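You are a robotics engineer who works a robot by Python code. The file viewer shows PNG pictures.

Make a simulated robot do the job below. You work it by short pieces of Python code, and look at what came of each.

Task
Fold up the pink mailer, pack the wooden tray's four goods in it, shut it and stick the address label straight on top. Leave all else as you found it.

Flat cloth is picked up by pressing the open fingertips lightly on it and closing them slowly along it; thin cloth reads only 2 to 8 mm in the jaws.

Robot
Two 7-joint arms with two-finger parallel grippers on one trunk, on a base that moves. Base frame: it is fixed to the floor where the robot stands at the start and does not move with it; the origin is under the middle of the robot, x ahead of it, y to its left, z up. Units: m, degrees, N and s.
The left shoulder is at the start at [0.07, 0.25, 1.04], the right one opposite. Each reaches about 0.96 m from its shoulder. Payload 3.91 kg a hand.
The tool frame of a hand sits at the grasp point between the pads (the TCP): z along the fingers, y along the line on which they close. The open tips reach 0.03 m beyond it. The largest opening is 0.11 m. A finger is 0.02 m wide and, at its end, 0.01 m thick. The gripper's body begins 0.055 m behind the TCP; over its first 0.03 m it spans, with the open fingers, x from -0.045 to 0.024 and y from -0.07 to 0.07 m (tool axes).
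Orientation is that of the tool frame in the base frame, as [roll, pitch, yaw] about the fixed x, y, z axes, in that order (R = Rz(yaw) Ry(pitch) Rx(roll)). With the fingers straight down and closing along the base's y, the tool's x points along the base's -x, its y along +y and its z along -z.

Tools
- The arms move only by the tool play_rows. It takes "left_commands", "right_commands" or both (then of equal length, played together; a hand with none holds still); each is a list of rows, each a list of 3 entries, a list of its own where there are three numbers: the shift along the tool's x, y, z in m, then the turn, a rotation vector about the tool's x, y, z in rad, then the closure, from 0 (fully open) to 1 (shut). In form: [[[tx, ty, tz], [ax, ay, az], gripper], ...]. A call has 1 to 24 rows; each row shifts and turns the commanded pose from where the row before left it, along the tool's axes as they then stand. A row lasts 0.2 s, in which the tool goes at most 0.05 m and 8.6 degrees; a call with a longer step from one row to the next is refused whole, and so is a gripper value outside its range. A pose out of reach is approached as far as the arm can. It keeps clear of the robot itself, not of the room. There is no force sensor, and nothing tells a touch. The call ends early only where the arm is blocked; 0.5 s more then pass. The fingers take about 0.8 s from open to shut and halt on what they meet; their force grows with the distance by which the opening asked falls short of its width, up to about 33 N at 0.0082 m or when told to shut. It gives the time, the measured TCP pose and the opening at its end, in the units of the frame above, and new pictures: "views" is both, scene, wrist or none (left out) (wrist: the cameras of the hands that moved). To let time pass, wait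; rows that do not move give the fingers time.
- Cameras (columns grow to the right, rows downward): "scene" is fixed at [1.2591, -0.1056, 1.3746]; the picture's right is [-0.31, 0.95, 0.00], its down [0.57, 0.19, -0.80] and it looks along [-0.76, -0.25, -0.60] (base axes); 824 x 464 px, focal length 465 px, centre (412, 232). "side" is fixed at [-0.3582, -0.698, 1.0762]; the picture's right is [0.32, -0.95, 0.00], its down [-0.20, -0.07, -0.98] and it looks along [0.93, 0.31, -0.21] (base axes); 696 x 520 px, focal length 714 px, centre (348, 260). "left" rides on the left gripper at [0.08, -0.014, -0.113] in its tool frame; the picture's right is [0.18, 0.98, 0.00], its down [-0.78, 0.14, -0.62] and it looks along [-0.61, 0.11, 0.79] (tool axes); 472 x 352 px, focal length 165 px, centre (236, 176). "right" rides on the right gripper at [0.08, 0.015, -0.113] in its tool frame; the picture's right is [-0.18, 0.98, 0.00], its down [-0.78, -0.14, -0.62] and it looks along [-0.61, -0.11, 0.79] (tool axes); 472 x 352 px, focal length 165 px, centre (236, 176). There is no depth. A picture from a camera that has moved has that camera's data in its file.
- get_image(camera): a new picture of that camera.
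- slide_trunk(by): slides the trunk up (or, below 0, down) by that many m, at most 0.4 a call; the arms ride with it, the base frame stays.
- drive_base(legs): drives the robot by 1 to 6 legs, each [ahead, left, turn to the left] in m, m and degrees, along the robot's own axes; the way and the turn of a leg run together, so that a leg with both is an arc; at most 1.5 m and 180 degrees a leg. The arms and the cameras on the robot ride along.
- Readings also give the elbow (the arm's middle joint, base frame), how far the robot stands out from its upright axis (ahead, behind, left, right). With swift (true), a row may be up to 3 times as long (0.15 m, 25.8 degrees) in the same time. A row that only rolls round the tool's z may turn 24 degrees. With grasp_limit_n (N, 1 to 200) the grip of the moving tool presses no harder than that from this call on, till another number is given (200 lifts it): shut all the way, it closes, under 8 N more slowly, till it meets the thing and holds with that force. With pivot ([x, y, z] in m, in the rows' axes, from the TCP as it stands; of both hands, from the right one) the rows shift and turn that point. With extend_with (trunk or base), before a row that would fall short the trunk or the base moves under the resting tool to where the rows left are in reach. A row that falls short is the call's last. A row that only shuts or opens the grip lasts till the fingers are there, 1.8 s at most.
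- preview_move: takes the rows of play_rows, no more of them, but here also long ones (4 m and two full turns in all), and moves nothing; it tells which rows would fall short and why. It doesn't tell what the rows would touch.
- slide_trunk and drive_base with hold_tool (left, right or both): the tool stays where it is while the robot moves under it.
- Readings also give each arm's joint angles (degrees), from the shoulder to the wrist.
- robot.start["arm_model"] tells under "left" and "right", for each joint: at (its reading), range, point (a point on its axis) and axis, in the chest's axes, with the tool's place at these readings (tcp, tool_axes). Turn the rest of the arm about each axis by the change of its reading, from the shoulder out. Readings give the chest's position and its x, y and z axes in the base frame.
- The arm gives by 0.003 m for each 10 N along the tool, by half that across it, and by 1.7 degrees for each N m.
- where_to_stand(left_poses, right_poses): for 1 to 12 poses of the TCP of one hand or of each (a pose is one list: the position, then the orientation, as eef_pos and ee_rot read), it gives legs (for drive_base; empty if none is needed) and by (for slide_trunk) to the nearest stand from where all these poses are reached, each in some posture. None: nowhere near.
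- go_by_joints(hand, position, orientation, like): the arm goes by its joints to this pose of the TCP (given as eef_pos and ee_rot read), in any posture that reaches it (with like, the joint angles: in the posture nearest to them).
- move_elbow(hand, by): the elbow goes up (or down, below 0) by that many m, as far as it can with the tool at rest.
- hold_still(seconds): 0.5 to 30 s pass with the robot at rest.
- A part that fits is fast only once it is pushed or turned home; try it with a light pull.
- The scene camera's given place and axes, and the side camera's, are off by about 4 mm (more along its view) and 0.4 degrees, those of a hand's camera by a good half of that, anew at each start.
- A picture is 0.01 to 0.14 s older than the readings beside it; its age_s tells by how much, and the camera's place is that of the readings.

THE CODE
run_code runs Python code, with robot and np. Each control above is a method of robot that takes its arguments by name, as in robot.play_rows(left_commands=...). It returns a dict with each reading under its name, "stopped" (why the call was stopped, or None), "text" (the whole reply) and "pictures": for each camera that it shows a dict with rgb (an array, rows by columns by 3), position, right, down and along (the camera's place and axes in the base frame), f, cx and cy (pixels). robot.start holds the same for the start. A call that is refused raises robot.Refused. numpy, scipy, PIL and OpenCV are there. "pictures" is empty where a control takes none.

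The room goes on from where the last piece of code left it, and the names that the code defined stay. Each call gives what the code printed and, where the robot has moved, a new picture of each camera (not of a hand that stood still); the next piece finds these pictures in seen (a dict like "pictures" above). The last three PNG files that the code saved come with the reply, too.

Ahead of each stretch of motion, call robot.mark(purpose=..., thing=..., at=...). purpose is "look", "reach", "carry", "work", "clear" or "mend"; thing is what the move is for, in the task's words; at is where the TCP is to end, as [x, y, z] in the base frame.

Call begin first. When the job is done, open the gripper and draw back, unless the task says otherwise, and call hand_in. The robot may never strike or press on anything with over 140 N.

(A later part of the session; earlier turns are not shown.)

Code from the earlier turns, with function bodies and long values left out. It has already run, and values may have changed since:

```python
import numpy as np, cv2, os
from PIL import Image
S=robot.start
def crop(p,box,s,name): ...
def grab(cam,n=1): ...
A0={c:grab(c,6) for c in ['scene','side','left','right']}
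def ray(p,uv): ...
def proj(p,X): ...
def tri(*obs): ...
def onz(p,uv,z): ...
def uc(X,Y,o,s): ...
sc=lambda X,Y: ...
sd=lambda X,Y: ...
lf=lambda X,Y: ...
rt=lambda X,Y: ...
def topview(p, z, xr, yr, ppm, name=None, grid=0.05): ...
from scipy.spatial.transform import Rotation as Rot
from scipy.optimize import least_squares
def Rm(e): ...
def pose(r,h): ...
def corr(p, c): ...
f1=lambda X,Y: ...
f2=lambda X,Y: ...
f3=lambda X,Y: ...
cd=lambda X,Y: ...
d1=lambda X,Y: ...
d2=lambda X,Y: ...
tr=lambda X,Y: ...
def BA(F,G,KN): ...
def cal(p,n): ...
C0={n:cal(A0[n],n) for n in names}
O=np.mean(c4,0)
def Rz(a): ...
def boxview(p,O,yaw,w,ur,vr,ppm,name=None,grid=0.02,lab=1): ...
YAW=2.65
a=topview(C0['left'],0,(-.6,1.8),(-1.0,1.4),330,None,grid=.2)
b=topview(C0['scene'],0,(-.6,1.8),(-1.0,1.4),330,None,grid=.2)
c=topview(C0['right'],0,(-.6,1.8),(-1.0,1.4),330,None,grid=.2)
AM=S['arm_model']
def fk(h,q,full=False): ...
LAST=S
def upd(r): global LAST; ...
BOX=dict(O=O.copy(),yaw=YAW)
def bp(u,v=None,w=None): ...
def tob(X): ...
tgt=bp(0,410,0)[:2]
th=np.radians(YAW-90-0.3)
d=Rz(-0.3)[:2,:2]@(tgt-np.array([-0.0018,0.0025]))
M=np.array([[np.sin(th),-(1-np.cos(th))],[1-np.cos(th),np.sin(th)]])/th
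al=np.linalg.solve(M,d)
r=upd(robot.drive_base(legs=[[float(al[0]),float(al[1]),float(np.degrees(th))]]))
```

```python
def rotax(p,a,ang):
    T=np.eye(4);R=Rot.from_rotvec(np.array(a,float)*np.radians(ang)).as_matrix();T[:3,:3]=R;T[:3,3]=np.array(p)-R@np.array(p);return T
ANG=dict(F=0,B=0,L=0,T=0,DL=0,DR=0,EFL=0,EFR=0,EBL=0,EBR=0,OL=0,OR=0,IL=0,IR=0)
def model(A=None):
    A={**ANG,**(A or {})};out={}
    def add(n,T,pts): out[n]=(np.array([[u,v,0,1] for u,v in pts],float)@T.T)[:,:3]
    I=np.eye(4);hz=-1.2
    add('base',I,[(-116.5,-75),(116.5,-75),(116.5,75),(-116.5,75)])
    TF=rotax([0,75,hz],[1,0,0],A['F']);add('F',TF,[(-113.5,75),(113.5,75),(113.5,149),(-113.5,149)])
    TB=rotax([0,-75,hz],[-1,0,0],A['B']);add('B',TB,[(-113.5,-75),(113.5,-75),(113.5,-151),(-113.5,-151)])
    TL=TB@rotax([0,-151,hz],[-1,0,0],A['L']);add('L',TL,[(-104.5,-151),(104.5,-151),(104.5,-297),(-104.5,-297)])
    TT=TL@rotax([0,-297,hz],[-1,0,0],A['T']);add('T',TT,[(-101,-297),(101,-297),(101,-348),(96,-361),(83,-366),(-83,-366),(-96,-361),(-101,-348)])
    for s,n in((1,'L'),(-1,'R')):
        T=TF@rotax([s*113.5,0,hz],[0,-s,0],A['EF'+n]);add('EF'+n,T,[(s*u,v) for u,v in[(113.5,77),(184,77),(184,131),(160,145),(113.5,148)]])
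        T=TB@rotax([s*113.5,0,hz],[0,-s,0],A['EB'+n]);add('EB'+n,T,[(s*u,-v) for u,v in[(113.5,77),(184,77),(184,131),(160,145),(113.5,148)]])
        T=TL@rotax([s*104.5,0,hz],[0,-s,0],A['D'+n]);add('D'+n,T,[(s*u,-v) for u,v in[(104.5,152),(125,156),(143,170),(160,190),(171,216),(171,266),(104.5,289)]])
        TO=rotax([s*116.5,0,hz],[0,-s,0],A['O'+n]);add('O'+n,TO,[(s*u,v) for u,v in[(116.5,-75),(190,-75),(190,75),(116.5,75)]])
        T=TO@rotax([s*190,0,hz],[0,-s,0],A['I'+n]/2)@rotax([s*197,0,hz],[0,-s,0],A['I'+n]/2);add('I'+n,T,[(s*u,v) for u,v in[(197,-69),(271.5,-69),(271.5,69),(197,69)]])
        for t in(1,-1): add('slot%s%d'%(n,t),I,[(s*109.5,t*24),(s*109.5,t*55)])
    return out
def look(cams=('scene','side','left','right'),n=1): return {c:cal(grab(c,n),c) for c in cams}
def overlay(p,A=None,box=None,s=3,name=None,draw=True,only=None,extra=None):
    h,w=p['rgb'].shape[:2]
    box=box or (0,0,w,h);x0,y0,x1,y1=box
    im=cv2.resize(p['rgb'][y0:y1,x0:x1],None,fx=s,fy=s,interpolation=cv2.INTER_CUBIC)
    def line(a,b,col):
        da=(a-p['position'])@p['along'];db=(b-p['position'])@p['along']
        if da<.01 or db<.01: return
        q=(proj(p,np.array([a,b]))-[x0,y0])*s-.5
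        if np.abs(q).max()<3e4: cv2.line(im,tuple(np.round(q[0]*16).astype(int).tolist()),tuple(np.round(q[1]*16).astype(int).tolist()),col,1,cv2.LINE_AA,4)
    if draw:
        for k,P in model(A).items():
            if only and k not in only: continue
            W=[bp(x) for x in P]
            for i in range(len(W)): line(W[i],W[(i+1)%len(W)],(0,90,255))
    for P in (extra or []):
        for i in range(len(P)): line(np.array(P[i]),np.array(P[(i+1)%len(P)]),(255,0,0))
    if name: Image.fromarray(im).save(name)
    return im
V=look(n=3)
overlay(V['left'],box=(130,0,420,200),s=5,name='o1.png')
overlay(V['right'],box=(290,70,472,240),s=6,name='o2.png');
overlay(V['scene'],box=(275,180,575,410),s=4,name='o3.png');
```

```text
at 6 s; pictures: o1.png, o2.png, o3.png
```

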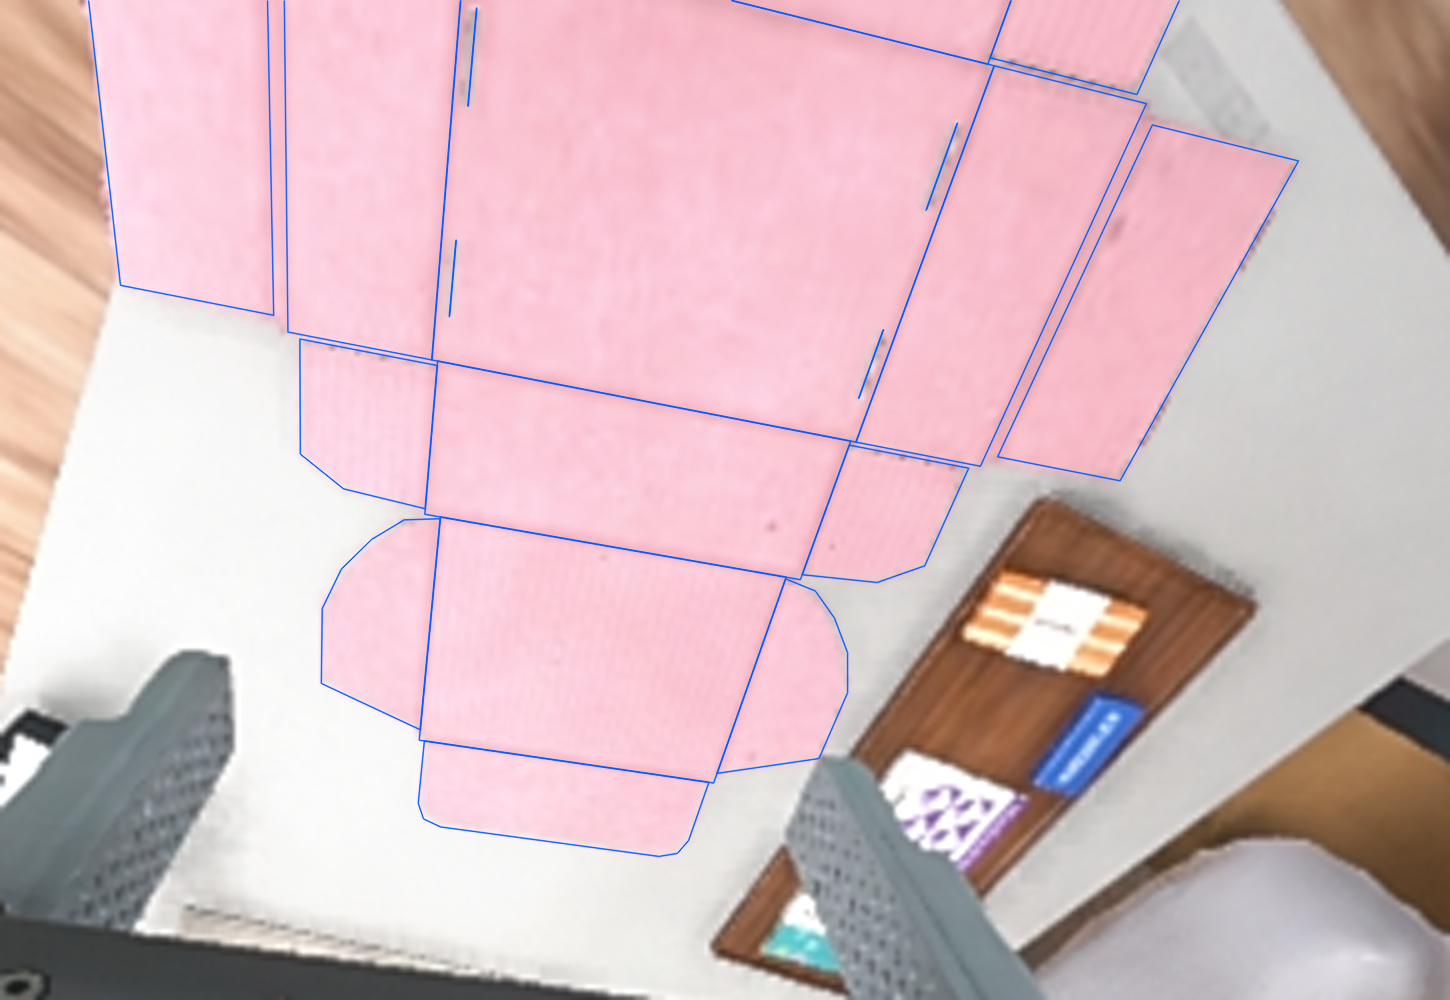

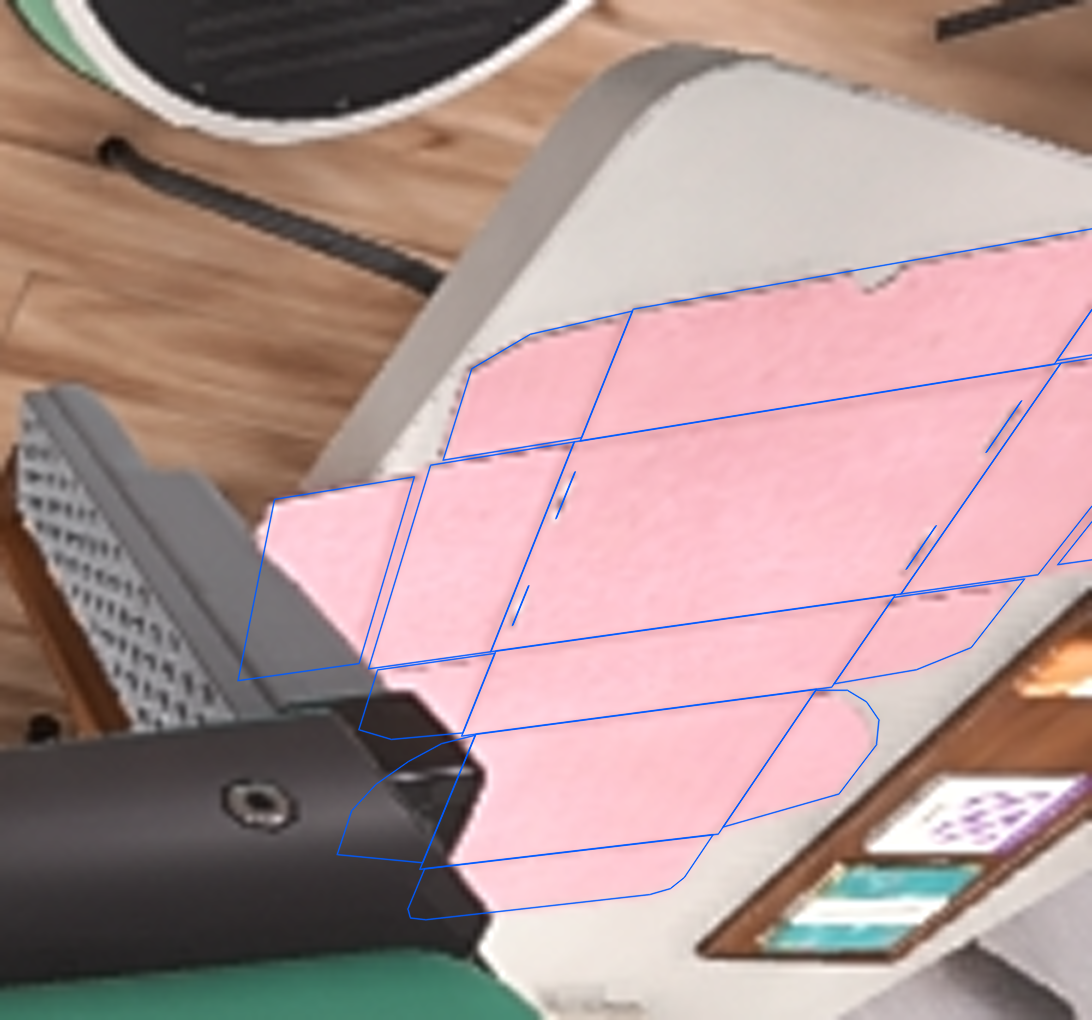

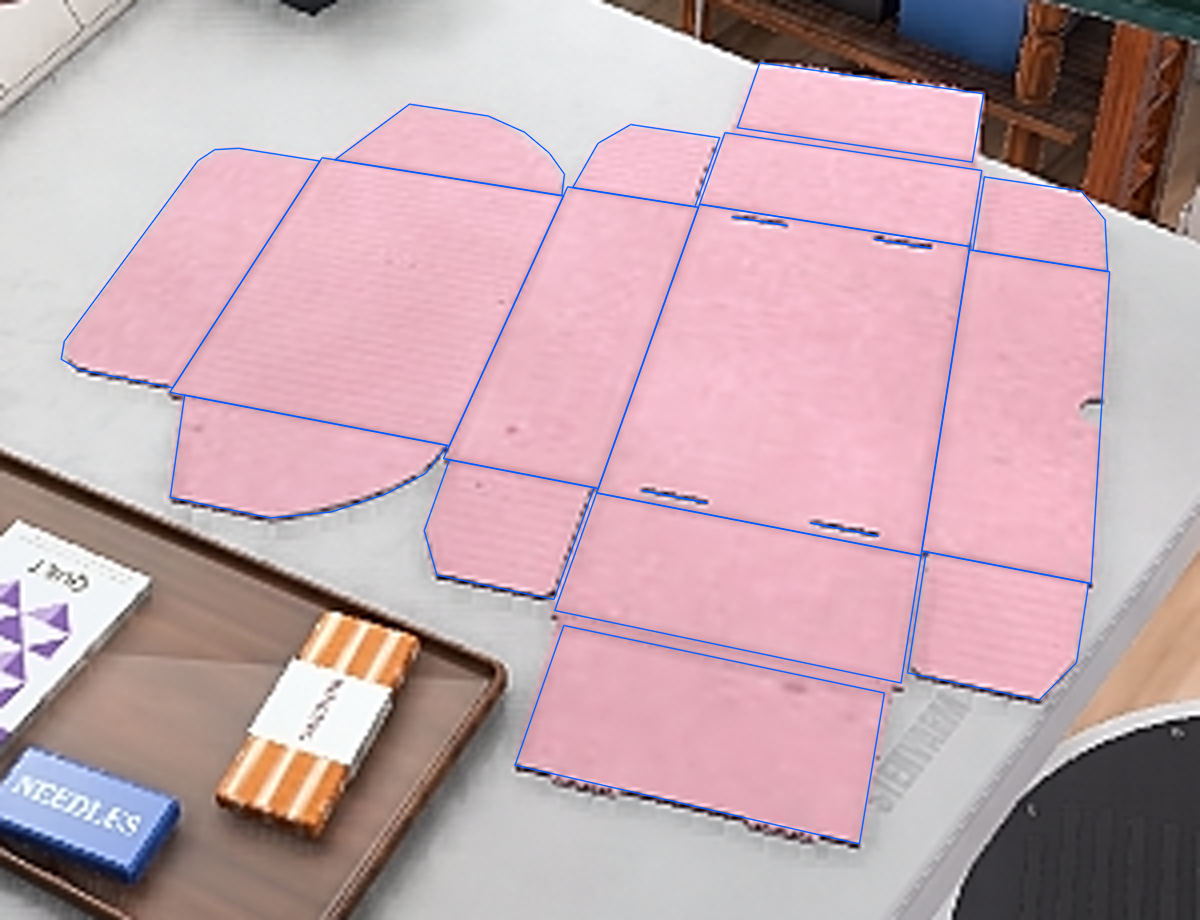

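```python
from scipy.spatial.transform import Slerp
from scipy.spatial import cKDTree
def nrm(a): a=np.array(a,float);return a/np.linalg.norm(a)
def ori(z,x):
    z=nrm(z);x=np.array(x,float);x=nrm(x-z*(x@z));return np.stack([x,np.cross(z,x),z],1)
def Ru(a): return Rot.from_euler('x',a,degrees=True).as_matrix()
def Rv(a): return Rot.from_euler('y',a,degrees=True).as_matrix()
Rw=Rz
DN=[0,0,-1]
# a pose: (position in base m, R in base, opening mm)
def PB(p,R,g,off=(0,0,0)):
    R=np.array(R);return (bp(np.array(p,float)-R@np.array(off,float)),Rz(BOX['yaw'])@R,float(g))
def inb(P): return tob(P[0]),Rz(BOX['yaw']).T@P[1],P[2]
def eul(R): return Rot.from_matrix(R).as_euler('xyz',degrees=True)
def meas(h): p,R=pose(LAST,h);return (p,R,LAST[h+'_opening']*1000)
CMD={h:meas(h)[:2]+(110.,) for h in('left','right')}
def lerp(a,b,t):
    rv=Rot.from_matrix(a[1].T@b[1]).as_rotvec()
    return (a[0]+(b[0]-a[0])*t,a[1]@Rot.from_rotvec(rv*t).as_matrix(),a[2]+(b[2]-a[2])*t)
def dist(a,b): return np.linalg.norm(a[0]-b[0])*1000,np.degrees(Rot.from_matrix(a[1].T@b[1]).magnitude())
def line(a,b,v=45,w=8,n=None):
    d,an=dist(a,b);n=n or max(1,int(np.ceil(max(d/v,an/w)-1e-9)));return [lerp(a,b,(i+1)/n) for i in range(n)]
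def flow(ps,v=45,w=8,r=30,n=None,ease=True):
    # through the way points, corners rounded by r mm
    D=[ps[0]]
    for i in range(1,len(ps)-1):
        a,b,c=ps[i-1],ps[i],ps[i+1]
        ta=min(.5,r/max(dist(a,b)[0],1e-6));tc=min(.5,r/max(dist(b,c)[0],1e-6))
        A=lerp(b,a,ta);Cc=lerp(b,c,tc);D+=line(D[-1],A,n=12)
        D+=[lerp(lerp(A,b,t),lerp(b,Cc,t),t) for t in np.linspace(0,1,9)[1:]]
    D+=line(D[-1],ps[-1],n=12)
    s=np.cumsum([0]+[max(dist(a,b)[0]/v,dist(a,b)[1]/w)+1e-6 for a,b in zip(D[:-1],D[1:])])
    if ease and s[-1]>1.5:
        n=max(n or 0,int(np.ceil(s[-1]))+1);k=np.ones(n);k[0]=k[-1]=.5
    else: n=max(n or 0,int(np.ceil(s[-1])),1);k=np.ones(n)
    out=[]
    for t in np.cumsum(k)/k.sum()*s[-1]:
        i=min(np.searchsorted(s,t-1e-12),len(s)-1);i=max(i,1);out.append(lerp(D[i-1],D[i],np.clip((t-s[i-1])/(s[i]-s[i-1]),0,1)))
    return out
def rows(a,path):
    out=[]
    for b in path:
        out.append([[float(x) for x in a[1].T@(b[0]-a[0])],[float(x) for x in Rot.from_matrix(a[1].T@b[1]).as_rotvec()],float(np.clip(1-b[2]/110,0,1))]);a=b
    return out
def rep(hs=('left','right')):
    for h in hs:
        m=meas(h);c=CMD[h]
        print(h,'tcp',np.round(tob(m[0]),1),'err',np.round(tob(m[0])-tob(c[0]),1),'ang %.1f'%dist(m,c)[1],'open %.1f'%m[2],'q',np.round(LAST[h+'_joint angles']).astype(int),'elb',np.round(tob(LAST[h+'_elbow'])).astype(int))
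def pad(L,Rr):
    n=max(len(L or []),len(Rr or []))
    return [(list(p)+[p[-1]]*(n-len(p)) if p else None) for p in(L,Rr)],n
def play(L=None,R=None,**kw):
    (L,R),n=pad(L,R)
    for i in range(0,n,24):
        a={}
        if L: a['left_commands']=rows(CMD['left'],L[i:i+24])
        if R: a['right_commands']=rows(CMD['right'],R[i:i+24])
        r=upd(robot.play_rows(**a,**kw))
        if L: CMD['left']=L[i:i+24][-1]
        if R: CMD['right']=R[i:i+24][-1]
        extra=[l for l in r['text'].split('\n') if not l.startswith(('time','left_','right_','trunk','robot x','stands','chest'))]
        if extra: print('NOTE',extra)
        if r.get('stopped') or extra: rep();return False
    rep([h for h,p in(('left',L),('right',R)) if p]);return True
def prev(L=None,R=None):
    (L,R),n=pad(L,R);k=int(np.ceil(n/24));idx=sorted(set(list(range(n-1,-1,-k))))
    a={}
    if L: a['left_commands']=rows(CMD['left'],[L[i] for i in idx])
    if R: a['right_commands']=rows(CMD['right'],[R[i] for i in idx])
    print('preview:',robot.preview_move(**a)['text'])
def mark(purpose,thing,P): robot.mark(purpose=purpose,thing=thing,at=[float(x) for x in P[0]])
def boxpts(x,y,z,st=4):
    g=[np.linspace(a,b,max(2,int(abs(b-a)/st)+1)) for a,b in(x,y,z)]
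    P=np.stack(np.meshgrid(*g,indexing='ij'),-1);m=np.ones(P.shape[:3],bool);m[1:-1,1:-1,1:-1]=False
    return P[m]
_hc={}
def handpts(g,h):
    key=(round(g),h)
    if key in _hc: return _hc[key]
    g=max(g,0);d={}
    for s,n in((1,'f+'),(-1,'f-')):
        d[n]=np.vstack([boxpts((-10,10),(s*g/2,s*(g/2+10)),(0,30),2.5),boxpts((-10,10),(s*g/2,s*(g/2+14)),(-45,0),3),boxpts((-12,12),(s*(g/2+2),s*(g/2+15)),(-68,-45))])
    d['body']=np.vstack([boxpts((-25,25),(-60,60),(-110,-55),5),boxpts((-45,-25),(-16,16),(-95,-55),5)])
    a=np.linspace(0,2*np.pi,36)
    d['wrist']=np.vstack([np.stack([r*np.cos(a),r*np.sin(a),np.full_like(a,z)],1) for z in range(-110,-240,-8) for r in[42 if z>-160 else 48]])
    cy=-14 if h=='left' else 15
    d['cam']=boxpts((25,92),(cy-14,cy+14),(-128,-100),6)
    _hc[key]=d;return d
def handw(P,h): 
    p,R,g=inb(P);return {k:v@R.T+p for k,v in handpts(g,h).items()}
def polypts(P,st=3):
    e1=nrm(P[1]-P[0]);n=nrm(np.cross(e1,P[2]-P[0]));e2=np.cross(n,e1);Q=np.stack([(P-P[0])@e1,(P-P[0])@e2],1)
    out=[a+(b-a)*t for a,b in zip(P,np.roll(P,-1,0)) for t in np.linspace(0,1,int(np.linalg.norm(b-a)/2)+2)]
    for x in np.arange(Q[:,0].min(),Q[:,0].max(),st):
        for y in np.arange(Q[:,1].min(),Q[:,1].max(),st):
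            if cv2.pointPolygonTest(Q.astype(np.float32),(float(x),float(y)),False)>0: out.append(P[0]+x*e1+y*e2)
    return np.array(out)
_flat={k:polypts(P) for k,P in model().items() if not k.startswith('slot')}
def panelpts(A):
    M0=model();M=model(A);out={}
    for k,pts in _flat.items():
        a=M0[k];b=M[k]
        def fr(P):
            e1=nrm(P[1]-P[0]);n=nrm(np.cross(e1,P[2]-P[0]));return np.stack([e1,np.cross(n,e1),n],1)
        out[k]=(pts-a[0]-[0,0,1.2])@fr(a)@fr(b).T+b[0]
    return out
def check(L=None,R=None,A=None,lim=8,skip=()):
    (L,R),n=pad(L,R);L=L or [CMD['left']]*n;R=R or [CMD['right']]*n;best={};last=None
    for i in range(n):
        Ai=A[min(i,len(A)-1)] if isinstance(A,list) else (A or {})
        if Ai is not last: T={k:cKDTree(v) for k,v in panelpts(Ai).items() if k not in skip};last=Ai
        H={'L':handw(L[i],'left'),'R':handw(R[i],'right')}
        def put(k,d):
            if d<best.get(k,(1e9,))[0]: best[k]=(round(float(d),1),i)
        put('L-R',cKDTree(np.vstack(list(H['L'].values()))).query(np.vstack(list(H['R'].values())))[0].min())
        for h in H:
            for k,v in H[h].items():
                put((h,k,'table'),v[:,2].min()+2.5)
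                for pn,t in T.items():
                    d=t.query(v,distance_upper_bound=lim)[0].min()
                    put((h,k,pn),d)
    print('clear:',{k:v for k,v in best.items() if v[0]<lim or k=='L-R'})
def chest(): return np.array(LAST['chest position']),np.array(LAST['chest axes']).T
def ik(h,P,q0,elb=None,ch=None):
    c,Rc=ch or chest();T=Rc.T@(P[0]-c);A=Rc.T@P[1];rg=np.array(AM[h]['range'])
    def res(q):
        t,a,pts,_=fk(h,q,True);r=list((t-T)*1000)+list(np.degrees(Rot.from_matrix(A.T@a).as_rotvec())*3)
        return r+(list((q-q0)*.003) if elb is None else [(pts[3][2]-elb)*20])
    o=least_squares(res,np.clip(q0,rg[:,0]+1,rg[:,1]-1),bounds=(rg[:,0],rg[:,1]))
    return o.x,np.linalg.norm(o.fun[:6]),tob(c+Rc@fk(h,o.x,True)[2][3])
RH=ori(DN,[-1,0,0]);LF=ori(DN,[1,0,0])
for e in(-.1,-.05,0,.05):
    print(e,ik('right',PB((-60,-15,28),RH,50),np.array([60,40,-60,110,-50,80,30.]),e))
    print(e,ik('left',PB((60,119,28),LF,50),np.array([60,40,-60,110,-50,80,30.]),e))
rep()
```

```text
-0.1 (array([  50.9929,   27.7753,  -76.2524,  117.7122, -123.1684,   99.8184,  172.    ]), np.float64(0.18153567868870268), array([-420.6894,   52.1614,  165.541 ]))
-0.1 (array([  24.0795,   24.9262,  -65.2854,  135.5336, -142.974 ,  115.    ,  172.    ]), np.float64(10.388273327912874), array([402.17  , 168.0498,  55.8847]))
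-0.05 (array([  51.0452,   27.7906,  -76.3054,  117.7078, -123.1282,   99.7691,  172.    ]), np.float64(0.2556682175881121), array([-420.7849,   52.0023,  165.815 ]))
-0.05 (array([  24.0865,   24.9277,  -65.2898,  135.5327, -142.9678,  115.    ,  172.    ]), np.float64(10.388496402670453), array([402.1789, 168.0118,  55.9069]))
0 (array([  51.0979,   27.806 ,  -76.3587,  117.7035, -123.0878,   99.7196,  172.    ]), np.float64(0.33009005793007506), array([-420.8806,   51.8425,  166.0907]))
0 (array([  24.0934,   24.9292,  -65.2941,  135.5317, -142.9617,  115.    ,  172.    ]), np.float64(10.388762590457707), array([402.1878, 167.9738,  55.9292]))
0.05 (array([  51.1509,   27.8215,  -76.4124,  117.699 , -123.0471,   99.6697,  172.    ]), np.float64(0.40480434420842004), array([-420.9766,   51.6819,  166.3679]))
0.05 (array([  24.1004,   24.9308,  -65.2985,  135.5308, -142.9555,  115.    ,  172.    ]), np.float64(10.389071924536799), array([402.1967, 167.9358,  55.9515]))
left tcp [-62.8 -93.7 393.5] err [0. 0. 0.] ang 0.0 open 109.9 q [100   9 -73  93 -78 108 -92] elb [291 -63 468]
right tcp [-567.1  331.9  379.6] err [0. 0. 0.] ang 0.0 open 109.7 q [113  20  58 130  59  93  23] elb [-409   -1  543]
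at 6 s; pictures: none, as the robot has not moved
```

```python
def iks(h,P,elbs=(-.15,-.05,.05),ch=None,show=True):
    out=[]
    for e in elbs:
        b=None
        for q7 in(-120,0,120):
            q,er,el=ik(h,P,np.array([70,30,-70,110,-70,90,q7*1.]),e,ch)
            if b is None or er<b[1]-.05: b=(q,er,el)
        out.append(b)
        if show: print(h,np.round(b[0]).astype(int),'err %.1f'%b[1],np.round(b[2]).astype(int))
    return out
iks('right',PB((-60,-15,28),RH,50),(-.2,-.1,0));iks('left',PB((60,119,28),LF,50),(-.2,-.1,0));
iks('right',PB((-60,-15,28),ori(DN,[0,1,0]),50),(-.2,-.1,0));iks('left',PB((60,119,28),ori(DN,[-1,0,0]),50),(-.2,-.1,0));
```

```text
right [  51   28  -76  118 -123  100  172] err 0.0 [-420   52  165]
right [  51   28  -76  118 -123  100  172] err 0.2 [-421   52  166]
right [  92   22 -121  118 -103   62 -172] err 0.0 [-385  -41  393]
left [  57   28  -95  135 -126   96 -163] err 0.0 [417  24 190]
left [  75   24 -113  135 -120   80 -153] err 0.0 [390 -33 290]
left [  92   15 -127  135 -117   64 -143] err 0.0 [333 -63 389]
right [  55   29  -81  118 -121   96  -96] err 0.0 [-425   38  188]
right [  74   28 -102  118 -111   80  -88] err 0.0 [-424  -10  288]
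right [  91   22 -120  118 -104   63  -82] err 0.0 [-388  -40  388]
left [  57   28  -95  135 -126   96   17] err 0.0 [417  24 190]
left [  75   24 -113  135 -120   80   27] err 0.0 [390 -33 290]
left [  92   15 -127  135 -117   64   37] err 0.0 [333 -63 389]
at 6 s; pictures: none, as the robot has not moved
```

```python
NAT=ori(DN,[0,1,0]);LF=ori(DN,[1,0,0])
def hold(tilt,w,u=-47,v=30,g=90): return PB((u,v,w),Ru(-tilt)@NAT,g,off=(10,0,30))
print(inb(hold(28,0))[1])
iks('right',hold(28,0),(-.2,-.1,0));iks('right',hold(0,0),(-.1,));sol=iks('right',hold(28,70),(-.05,))
RT=Ru(3.5)@LF;print(RT)
iks('left',PB((30,-372,-2.5),RT,60,off=(0,30,30)),(-.1,0));
for th in (45,90,115):
    t=np.radians(th);tl=max(0,th-90)
    iks('left',PB((30,-75-222*np.cos(t),222*np.sin(t)),Ru(-tl)@LF,0,off=(0,0,55)),(-.1,0,.1));
```

```text
[[ 0.      1.     -0.    ]
 [ 0.8829 -0.     -0.4695]
 [-0.4695  0.     -0.8829]]
right [  57   25  -99  132 -154  101  -76] err 0.0 [-404   27  188]
right [  76   20 -116  132 -146   92  -59] err 0.0 [-371  -32  288]
right [  92   10 -130  132 -140   80  -44] err 0.0 [-306  -61  388]
right [  75   26 -104  122 -113   81  -81] err 0.0 [-409  -17  288]
right [  83   20 -110  138 -135   95  -59] err 0.0 [-370  -43  338]
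[[ 1.      0.      0.    ]
 [ 0.     -0.9981  0.061 ]
 [ 0.     -0.061  -0.9981]]
left [ 75   2 -88  39 -99  82 128] err 0.0 [240 -58 289]
left [  92   -7 -147   39  -37   63  120] err 0.0 [187 -66 389]
left [  74   15  -64   83 -109  109  152] err 0.0 [333 -50 289]
left [ 90  19 -88  83 -91  92 155] err 0.0 [357 -58 389]
left [ 106   16 -112   83  -72   75  152] err 0.0 [340 -49 489]
left [ 118   22 -109  111  -68   74  172] err 0.7 [382  -9 562]
left [ 118   22 -110  111  -68   74  172] err 0.5 [382  -8 564]
left [ 119   22 -110  111  -68   73  172] err 0.2 [381  -8 565]
left [  82   17  -77  140 -110  115 -154] err 0.1 [343 -58 341]
left [  89   18  -83  140 -107  108 -152] err 0.0 [351 -59 389]
left [ 105   18  -95  140 -102   92 -148] err 0.0 [354 -46 489]
at 6 s; pictures: none, as the robot has not moved
```

```python
LI=ori(DN,[-1,0,0])
def hold(tilt,w,u=-60,v=30,g=70): return PB((u,v,w),Ru(-tilt)@NAT,g,off=(10,0,30))
P=hold(28,90,g=110)
sol=iks('right',P,(-.04,))
mark('reach','pink mailer (floor panel, to hold it)',hold(28,0))
r=upd(robot.go_by_joints(hand='right',position=[float(x) for x in P[0]],orientation=[float(x) for x in eul(P[1])],like=[float(x) for x in sol[0][0]]))
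CMD['right']=P
print(r['text']);rep()
```

```text
right [  84   22 -107  140 -133   96  -60] err 0.0 [-388  -38  348]
time: 15.0
left_eef_pos: [0.4934, -0.3096, 1.1451]
left_ee_rot: [179.8, -0.1, 91.9]
left_opening: 0.1099
left_joint angles: [100.3, 8.9, -73.0, 93.5, -78.3, 107.7, -92.1]
left_elbow: [0.8441, -0.2601, 1.2193]
right_eef_pos: [0.4902, -0.1804, 0.872]
right_ee_rot: [180.0, 27.8, 92.3]
right_opening: 0.1097
right_joint angles: [83.9, 22.1, -107.1, 140.6, -132.9, 96.6, -59.5]
right_elbow: [0.1669, -0.2645, 1.0966]
trunk travel left (down, up): [-0.576, 0.364]
robot x, y, heading: [0.5353, 0.1883, -88.1]
stands out: [0.548, 0.29, 0.361, 0.464]
chest position: [0.5339, 0.1861, 1.1443]
chest axes: [[0.034, -0.9994, -0.0039], [0.9994, 0.034, 0.0005], [-0.0003, -0.0039, 1.0]]
left tcp [-61.5 -94.5 393.9] err [ 1.3 -0.9  0.4] ang 0.1 open 109.9 q [100   9 -73  94 -78 108 -92] elb [291 -61 468]
right tcp [-58.7  34.7 120.8] err [ 1.3 -0.6 -0.4] ang 0.4 open 109.7 q [  84   22 -107  141 -133   97  -60] elb [-386  -34  345]
at 15 s; pictures: scene, right, side
```

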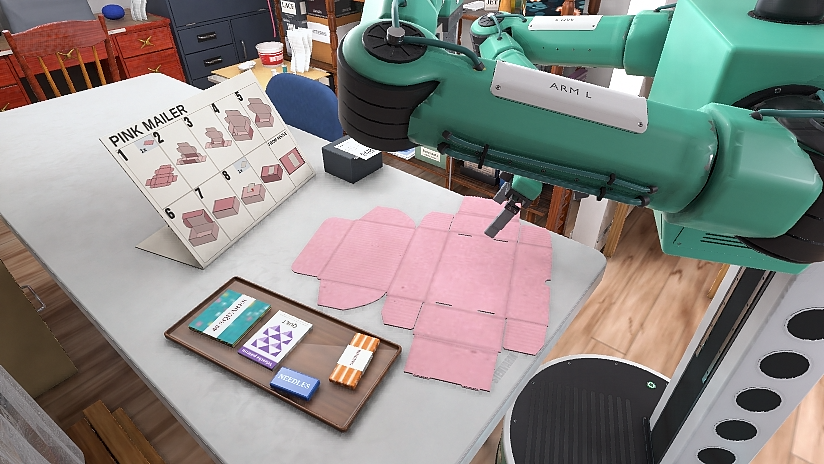

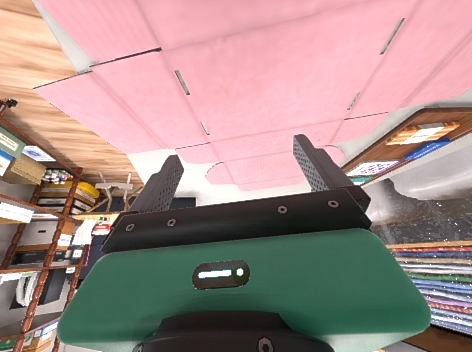

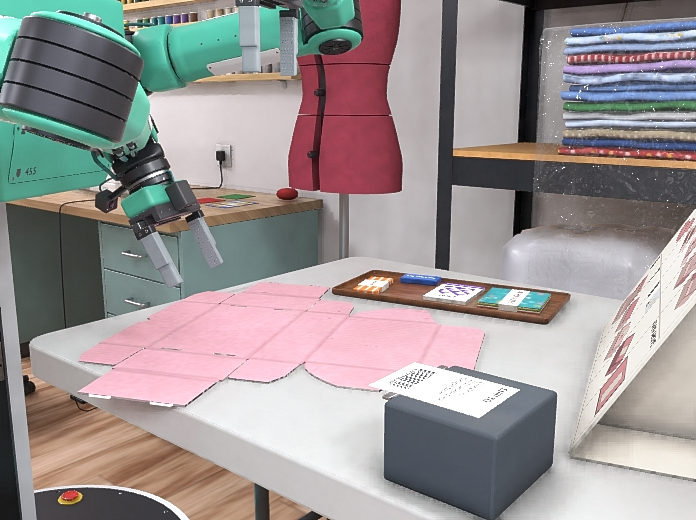

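```python
def sync(h):
    m=meas(h);CMD[h]=(m[0],m[1],CMD[h][2])
sync('left');sync('right')
RT=Ru(3.5)@LI
def tuckP(v,w,g=60): return PB((20,v,w),RT,g,off=(0,-g/2,30))
Lp=flow([CMD['left'],tuckP(-374,90),tuckP(-374,18)],r=60)
Rp=flow([CMD['right'],hold(28,8)],v=30)+line(hold(28,8),hold(28,-3.5),n=3)
print(len(Lp),len(Rp));check(Lp,Rp);prev(Lp,Rp)
mark('reach','pink mailer (tuck flap edge)',Lp[-1])
play(Lp,Rp)
V=look(n=2)
overlay(V['left'],box=(100,0,400,250),s=4,name='o1.png');
overlay(V['right'],box=(0,0,472,250),s=3,name='o2.png');
```

```text
14 7
clear: {'L-R': (184.7, 0), ('R', 'f+', 'table'): (-1.0, 6), ('R', 'f-', 'table'): (-1.0, 6), ('R', 'f+', 'base'): (1.2, 13), ('R', 'f-', 'base'): (1.3, 13)}
preview: every row is in reach
NOTE ["left joints allow a turn about the tool's z of: [120.0, -220.0]", "right joints allow a turn about the tool's z of: [260.0, -150.0]"]
left tcp [  20.8 -345.4   50.9] err [0.8 0.5 1.1] ang 0.2 open 59.8 q [ 80   2 -96  42 -89  81 -50] elb [243 -64 321]
right tcp [-61.   35.4  32.4] err [-1.   0.1  4.7] ang 0.6 open 69.9 q [  76   22 -117  134 -147   92  -59] elb [-382  -30  291]
at 19 s; pictures: scene, right, left, side, o1.png, o2.png
```

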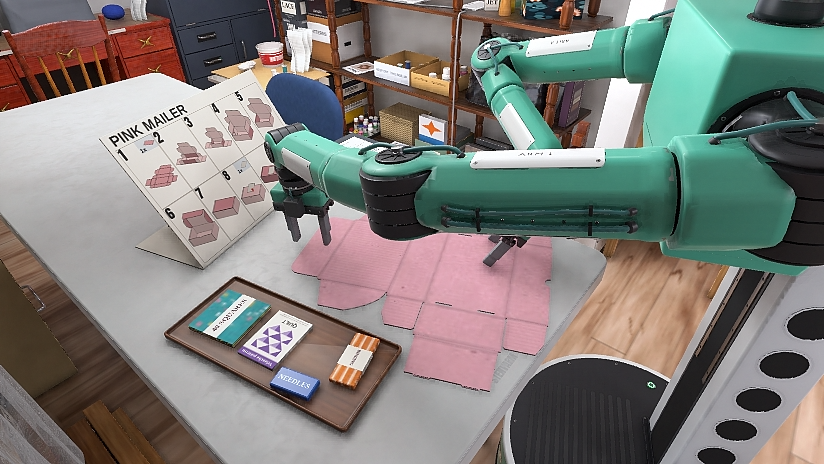

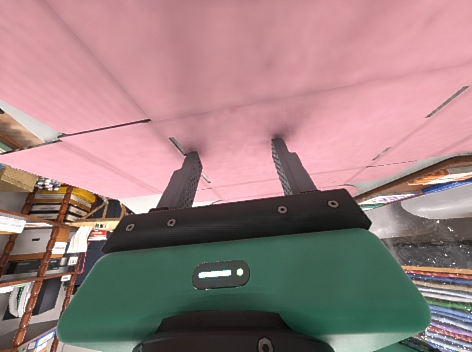

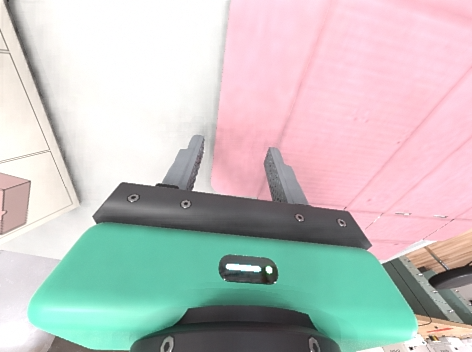

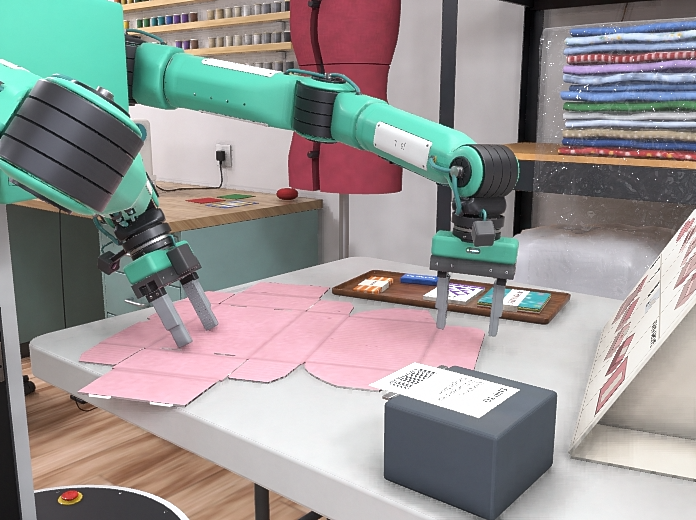

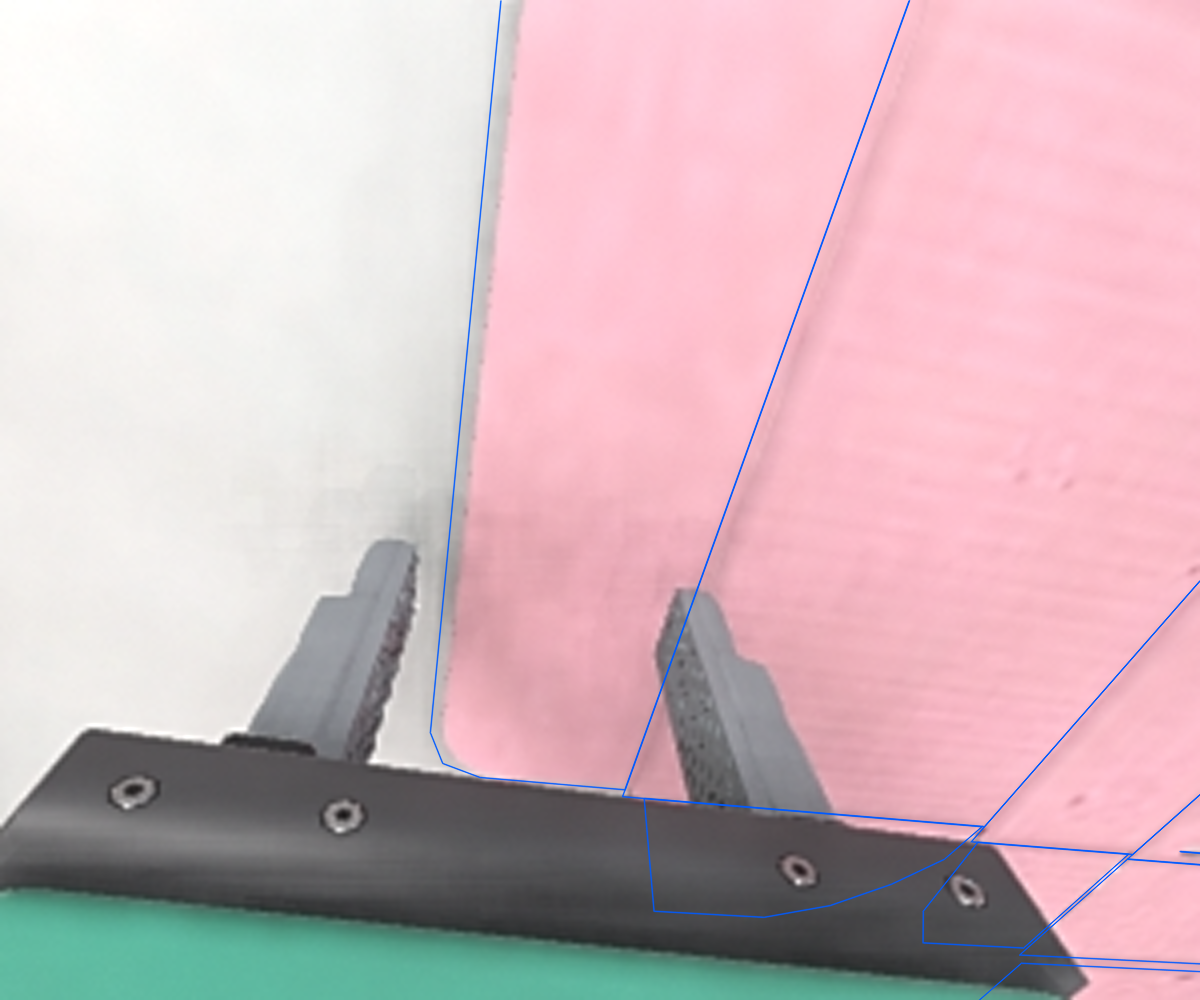

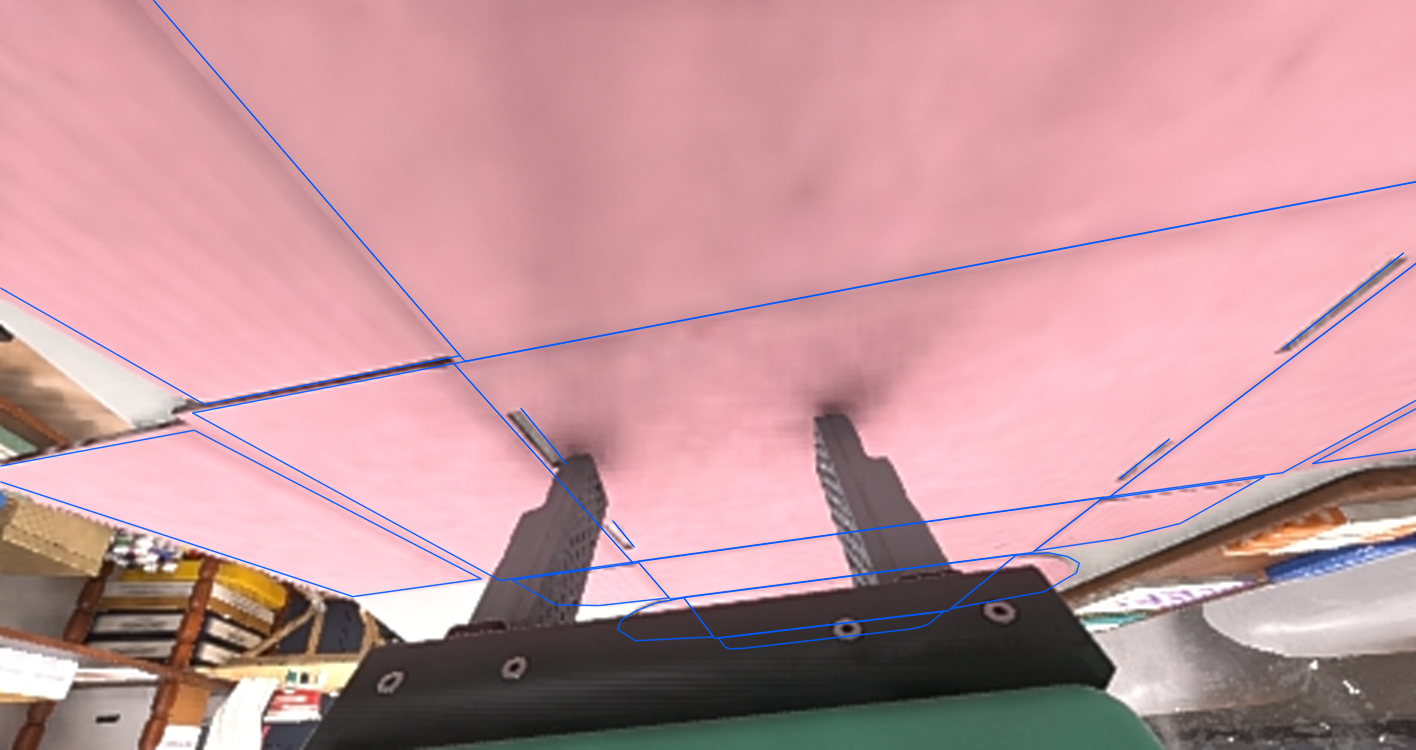

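```python
BOX['O'][2]=0.7525;ZT=0.7525
def play(L=None,R=None,**kw):
    (L,R),n=pad(L,R)
    for i in range(0,n,24):
        a={}
        if L: a['left_commands']=rows(CMD['left'],L[i:i+24])
        if R: a['right_commands']=rows(CMD['right'],R[i:i+24])
        r=upd(robot.play_rows(**a,**kw))
        if L: CMD['left']=L[i:i+24][-1]
        if R: CMD['right']=R[i:i+24][-1]
        extra=[l for l in r['text'].split('\n') if not l.startswith(('time','left_','right_','trunk travel','robot x','stands','chest')) and 'joints allow' not in l]
        if extra: print('NOTE',extra)
        if r.get('stopped') or extra: rep();return False
    rep([h for h,p in(('left',L),('right',R)) if p]);return True
a=boxview(V['left'],BOX['O'],BOX['yaw'],0,(-.06,.12),(-.39,-.12),5000,'b1.png',grid=.01)
g=a.astype(float)
for name,ch in(('R-G',g[...,0]-g[...,1]),):
    for u in(-30,20,60):
        r0=int((120-u)*5);prof=ch[r0+8:r0+42].mean(0);vs=-120-np.arange(len(prof))/5
        m=(vs<-350)&(vs>-375);d=np.gradient(cv2.GaussianBlur(prof[None],(0,0),2)[0]);print(u,'edge',vs[m][np.argmin(d[m])])
crop(V['left'],(170,120,310,210),9,'o1.png')
m=meas('left');print(proj(V['left'],np.array([m[0]+m[1]@[.01,s*(m[2]/2000+.001),.03] for s in(-1,1)])))
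```

```text
-30 edge -362.6
20 edge -362.6
60 edge -362.6
[[202.3518 136.553 ]
 [267.7827 147.3219]]
at 19 s; pictures: b1.png, o1.png
```

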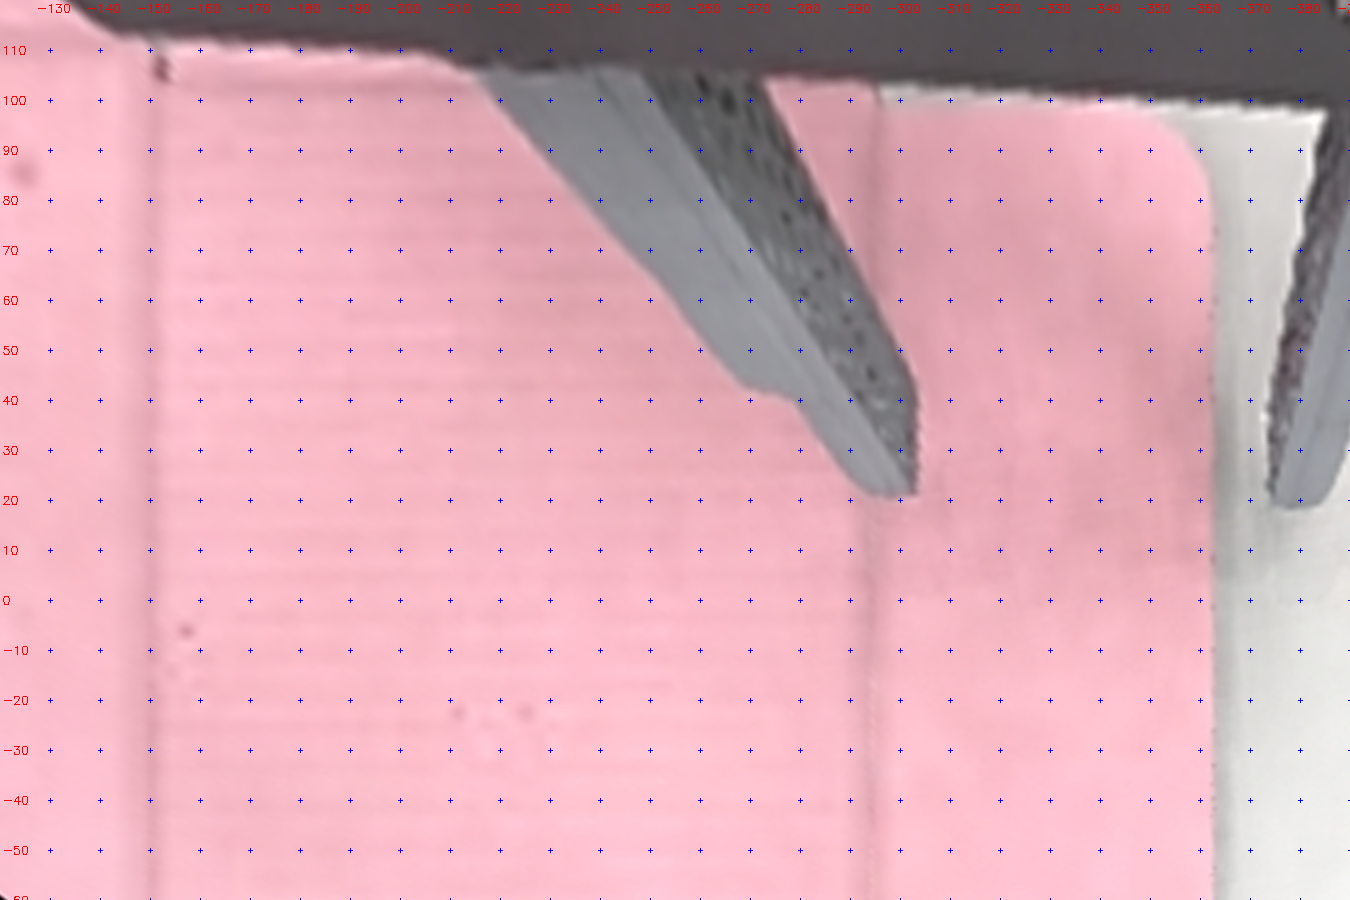

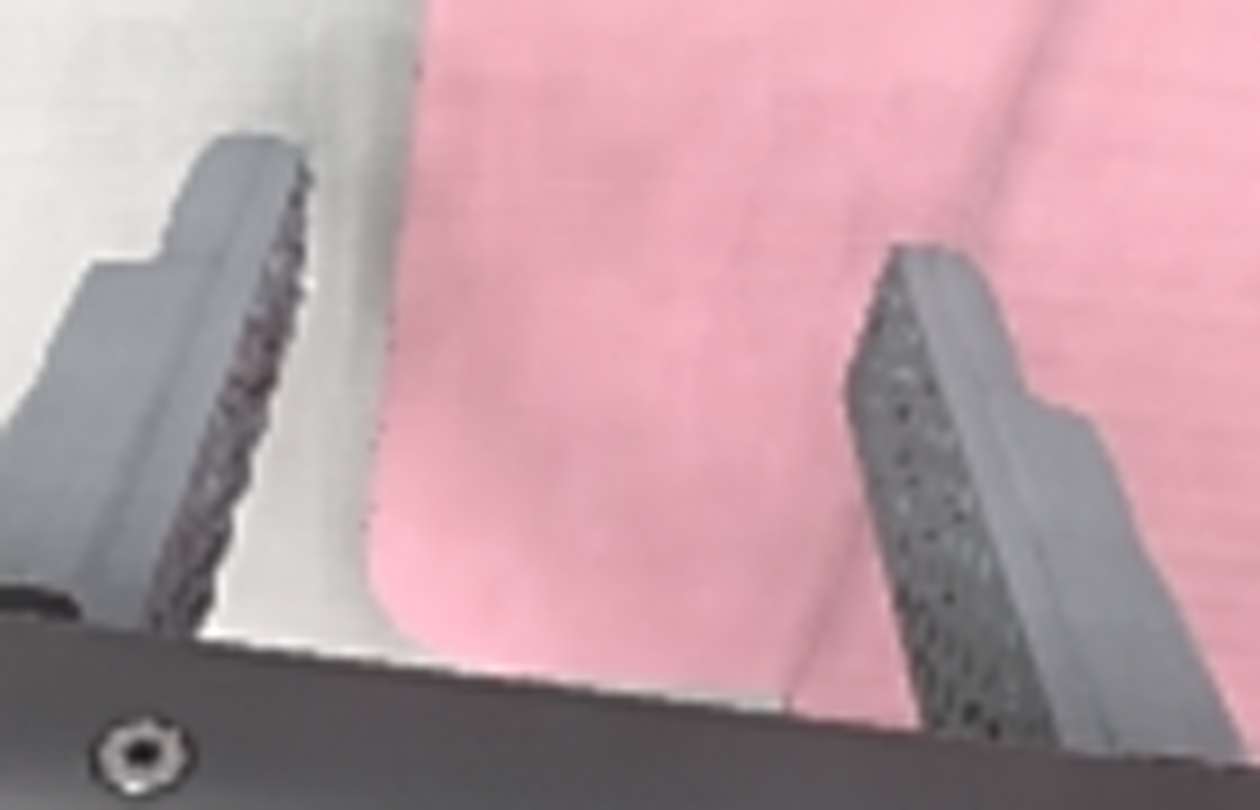

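```python
sync('left')
def arcT(th,r=65.5,d=1.4): 
    t=np.radians(th);return tuckP(-295.5-r*np.cos(t),-1.2+r*np.sin(t)-d)
Lp=line(CMD['left'],tuckP(-367,-2.7),n=3)+[tuckP(-364,-2.7),tuckP(-361,-2.7),tuckP(-361,-2.6)]+[arcT(t) for t in(3,7,13,20,28,37,45,50)]
mark('work','pink mailer (lift the tuck flap)',Lp[-1])
play(Lp);rep(['right'])
V=look(n=1)
crop(V['side'],(300,220,560,400),5,'o1.png')
```

```text
left tcp [  18.9 -309.9   77.9] err [-1.1 -0.4 -1.5] ang 0.2 open 59.8 q [ 83   8 -96  56 -89  82 -41] elb [284 -66 336]
right tcp [-61.1  38.1  31.7] err [-1.1  2.8  5.3] ang 0.3 open 69.8 q [  76   22 -117  135 -147   92  -59] elb [-382  -30  290]
at 23 s; pictures: scene, left, side, o1.png
```

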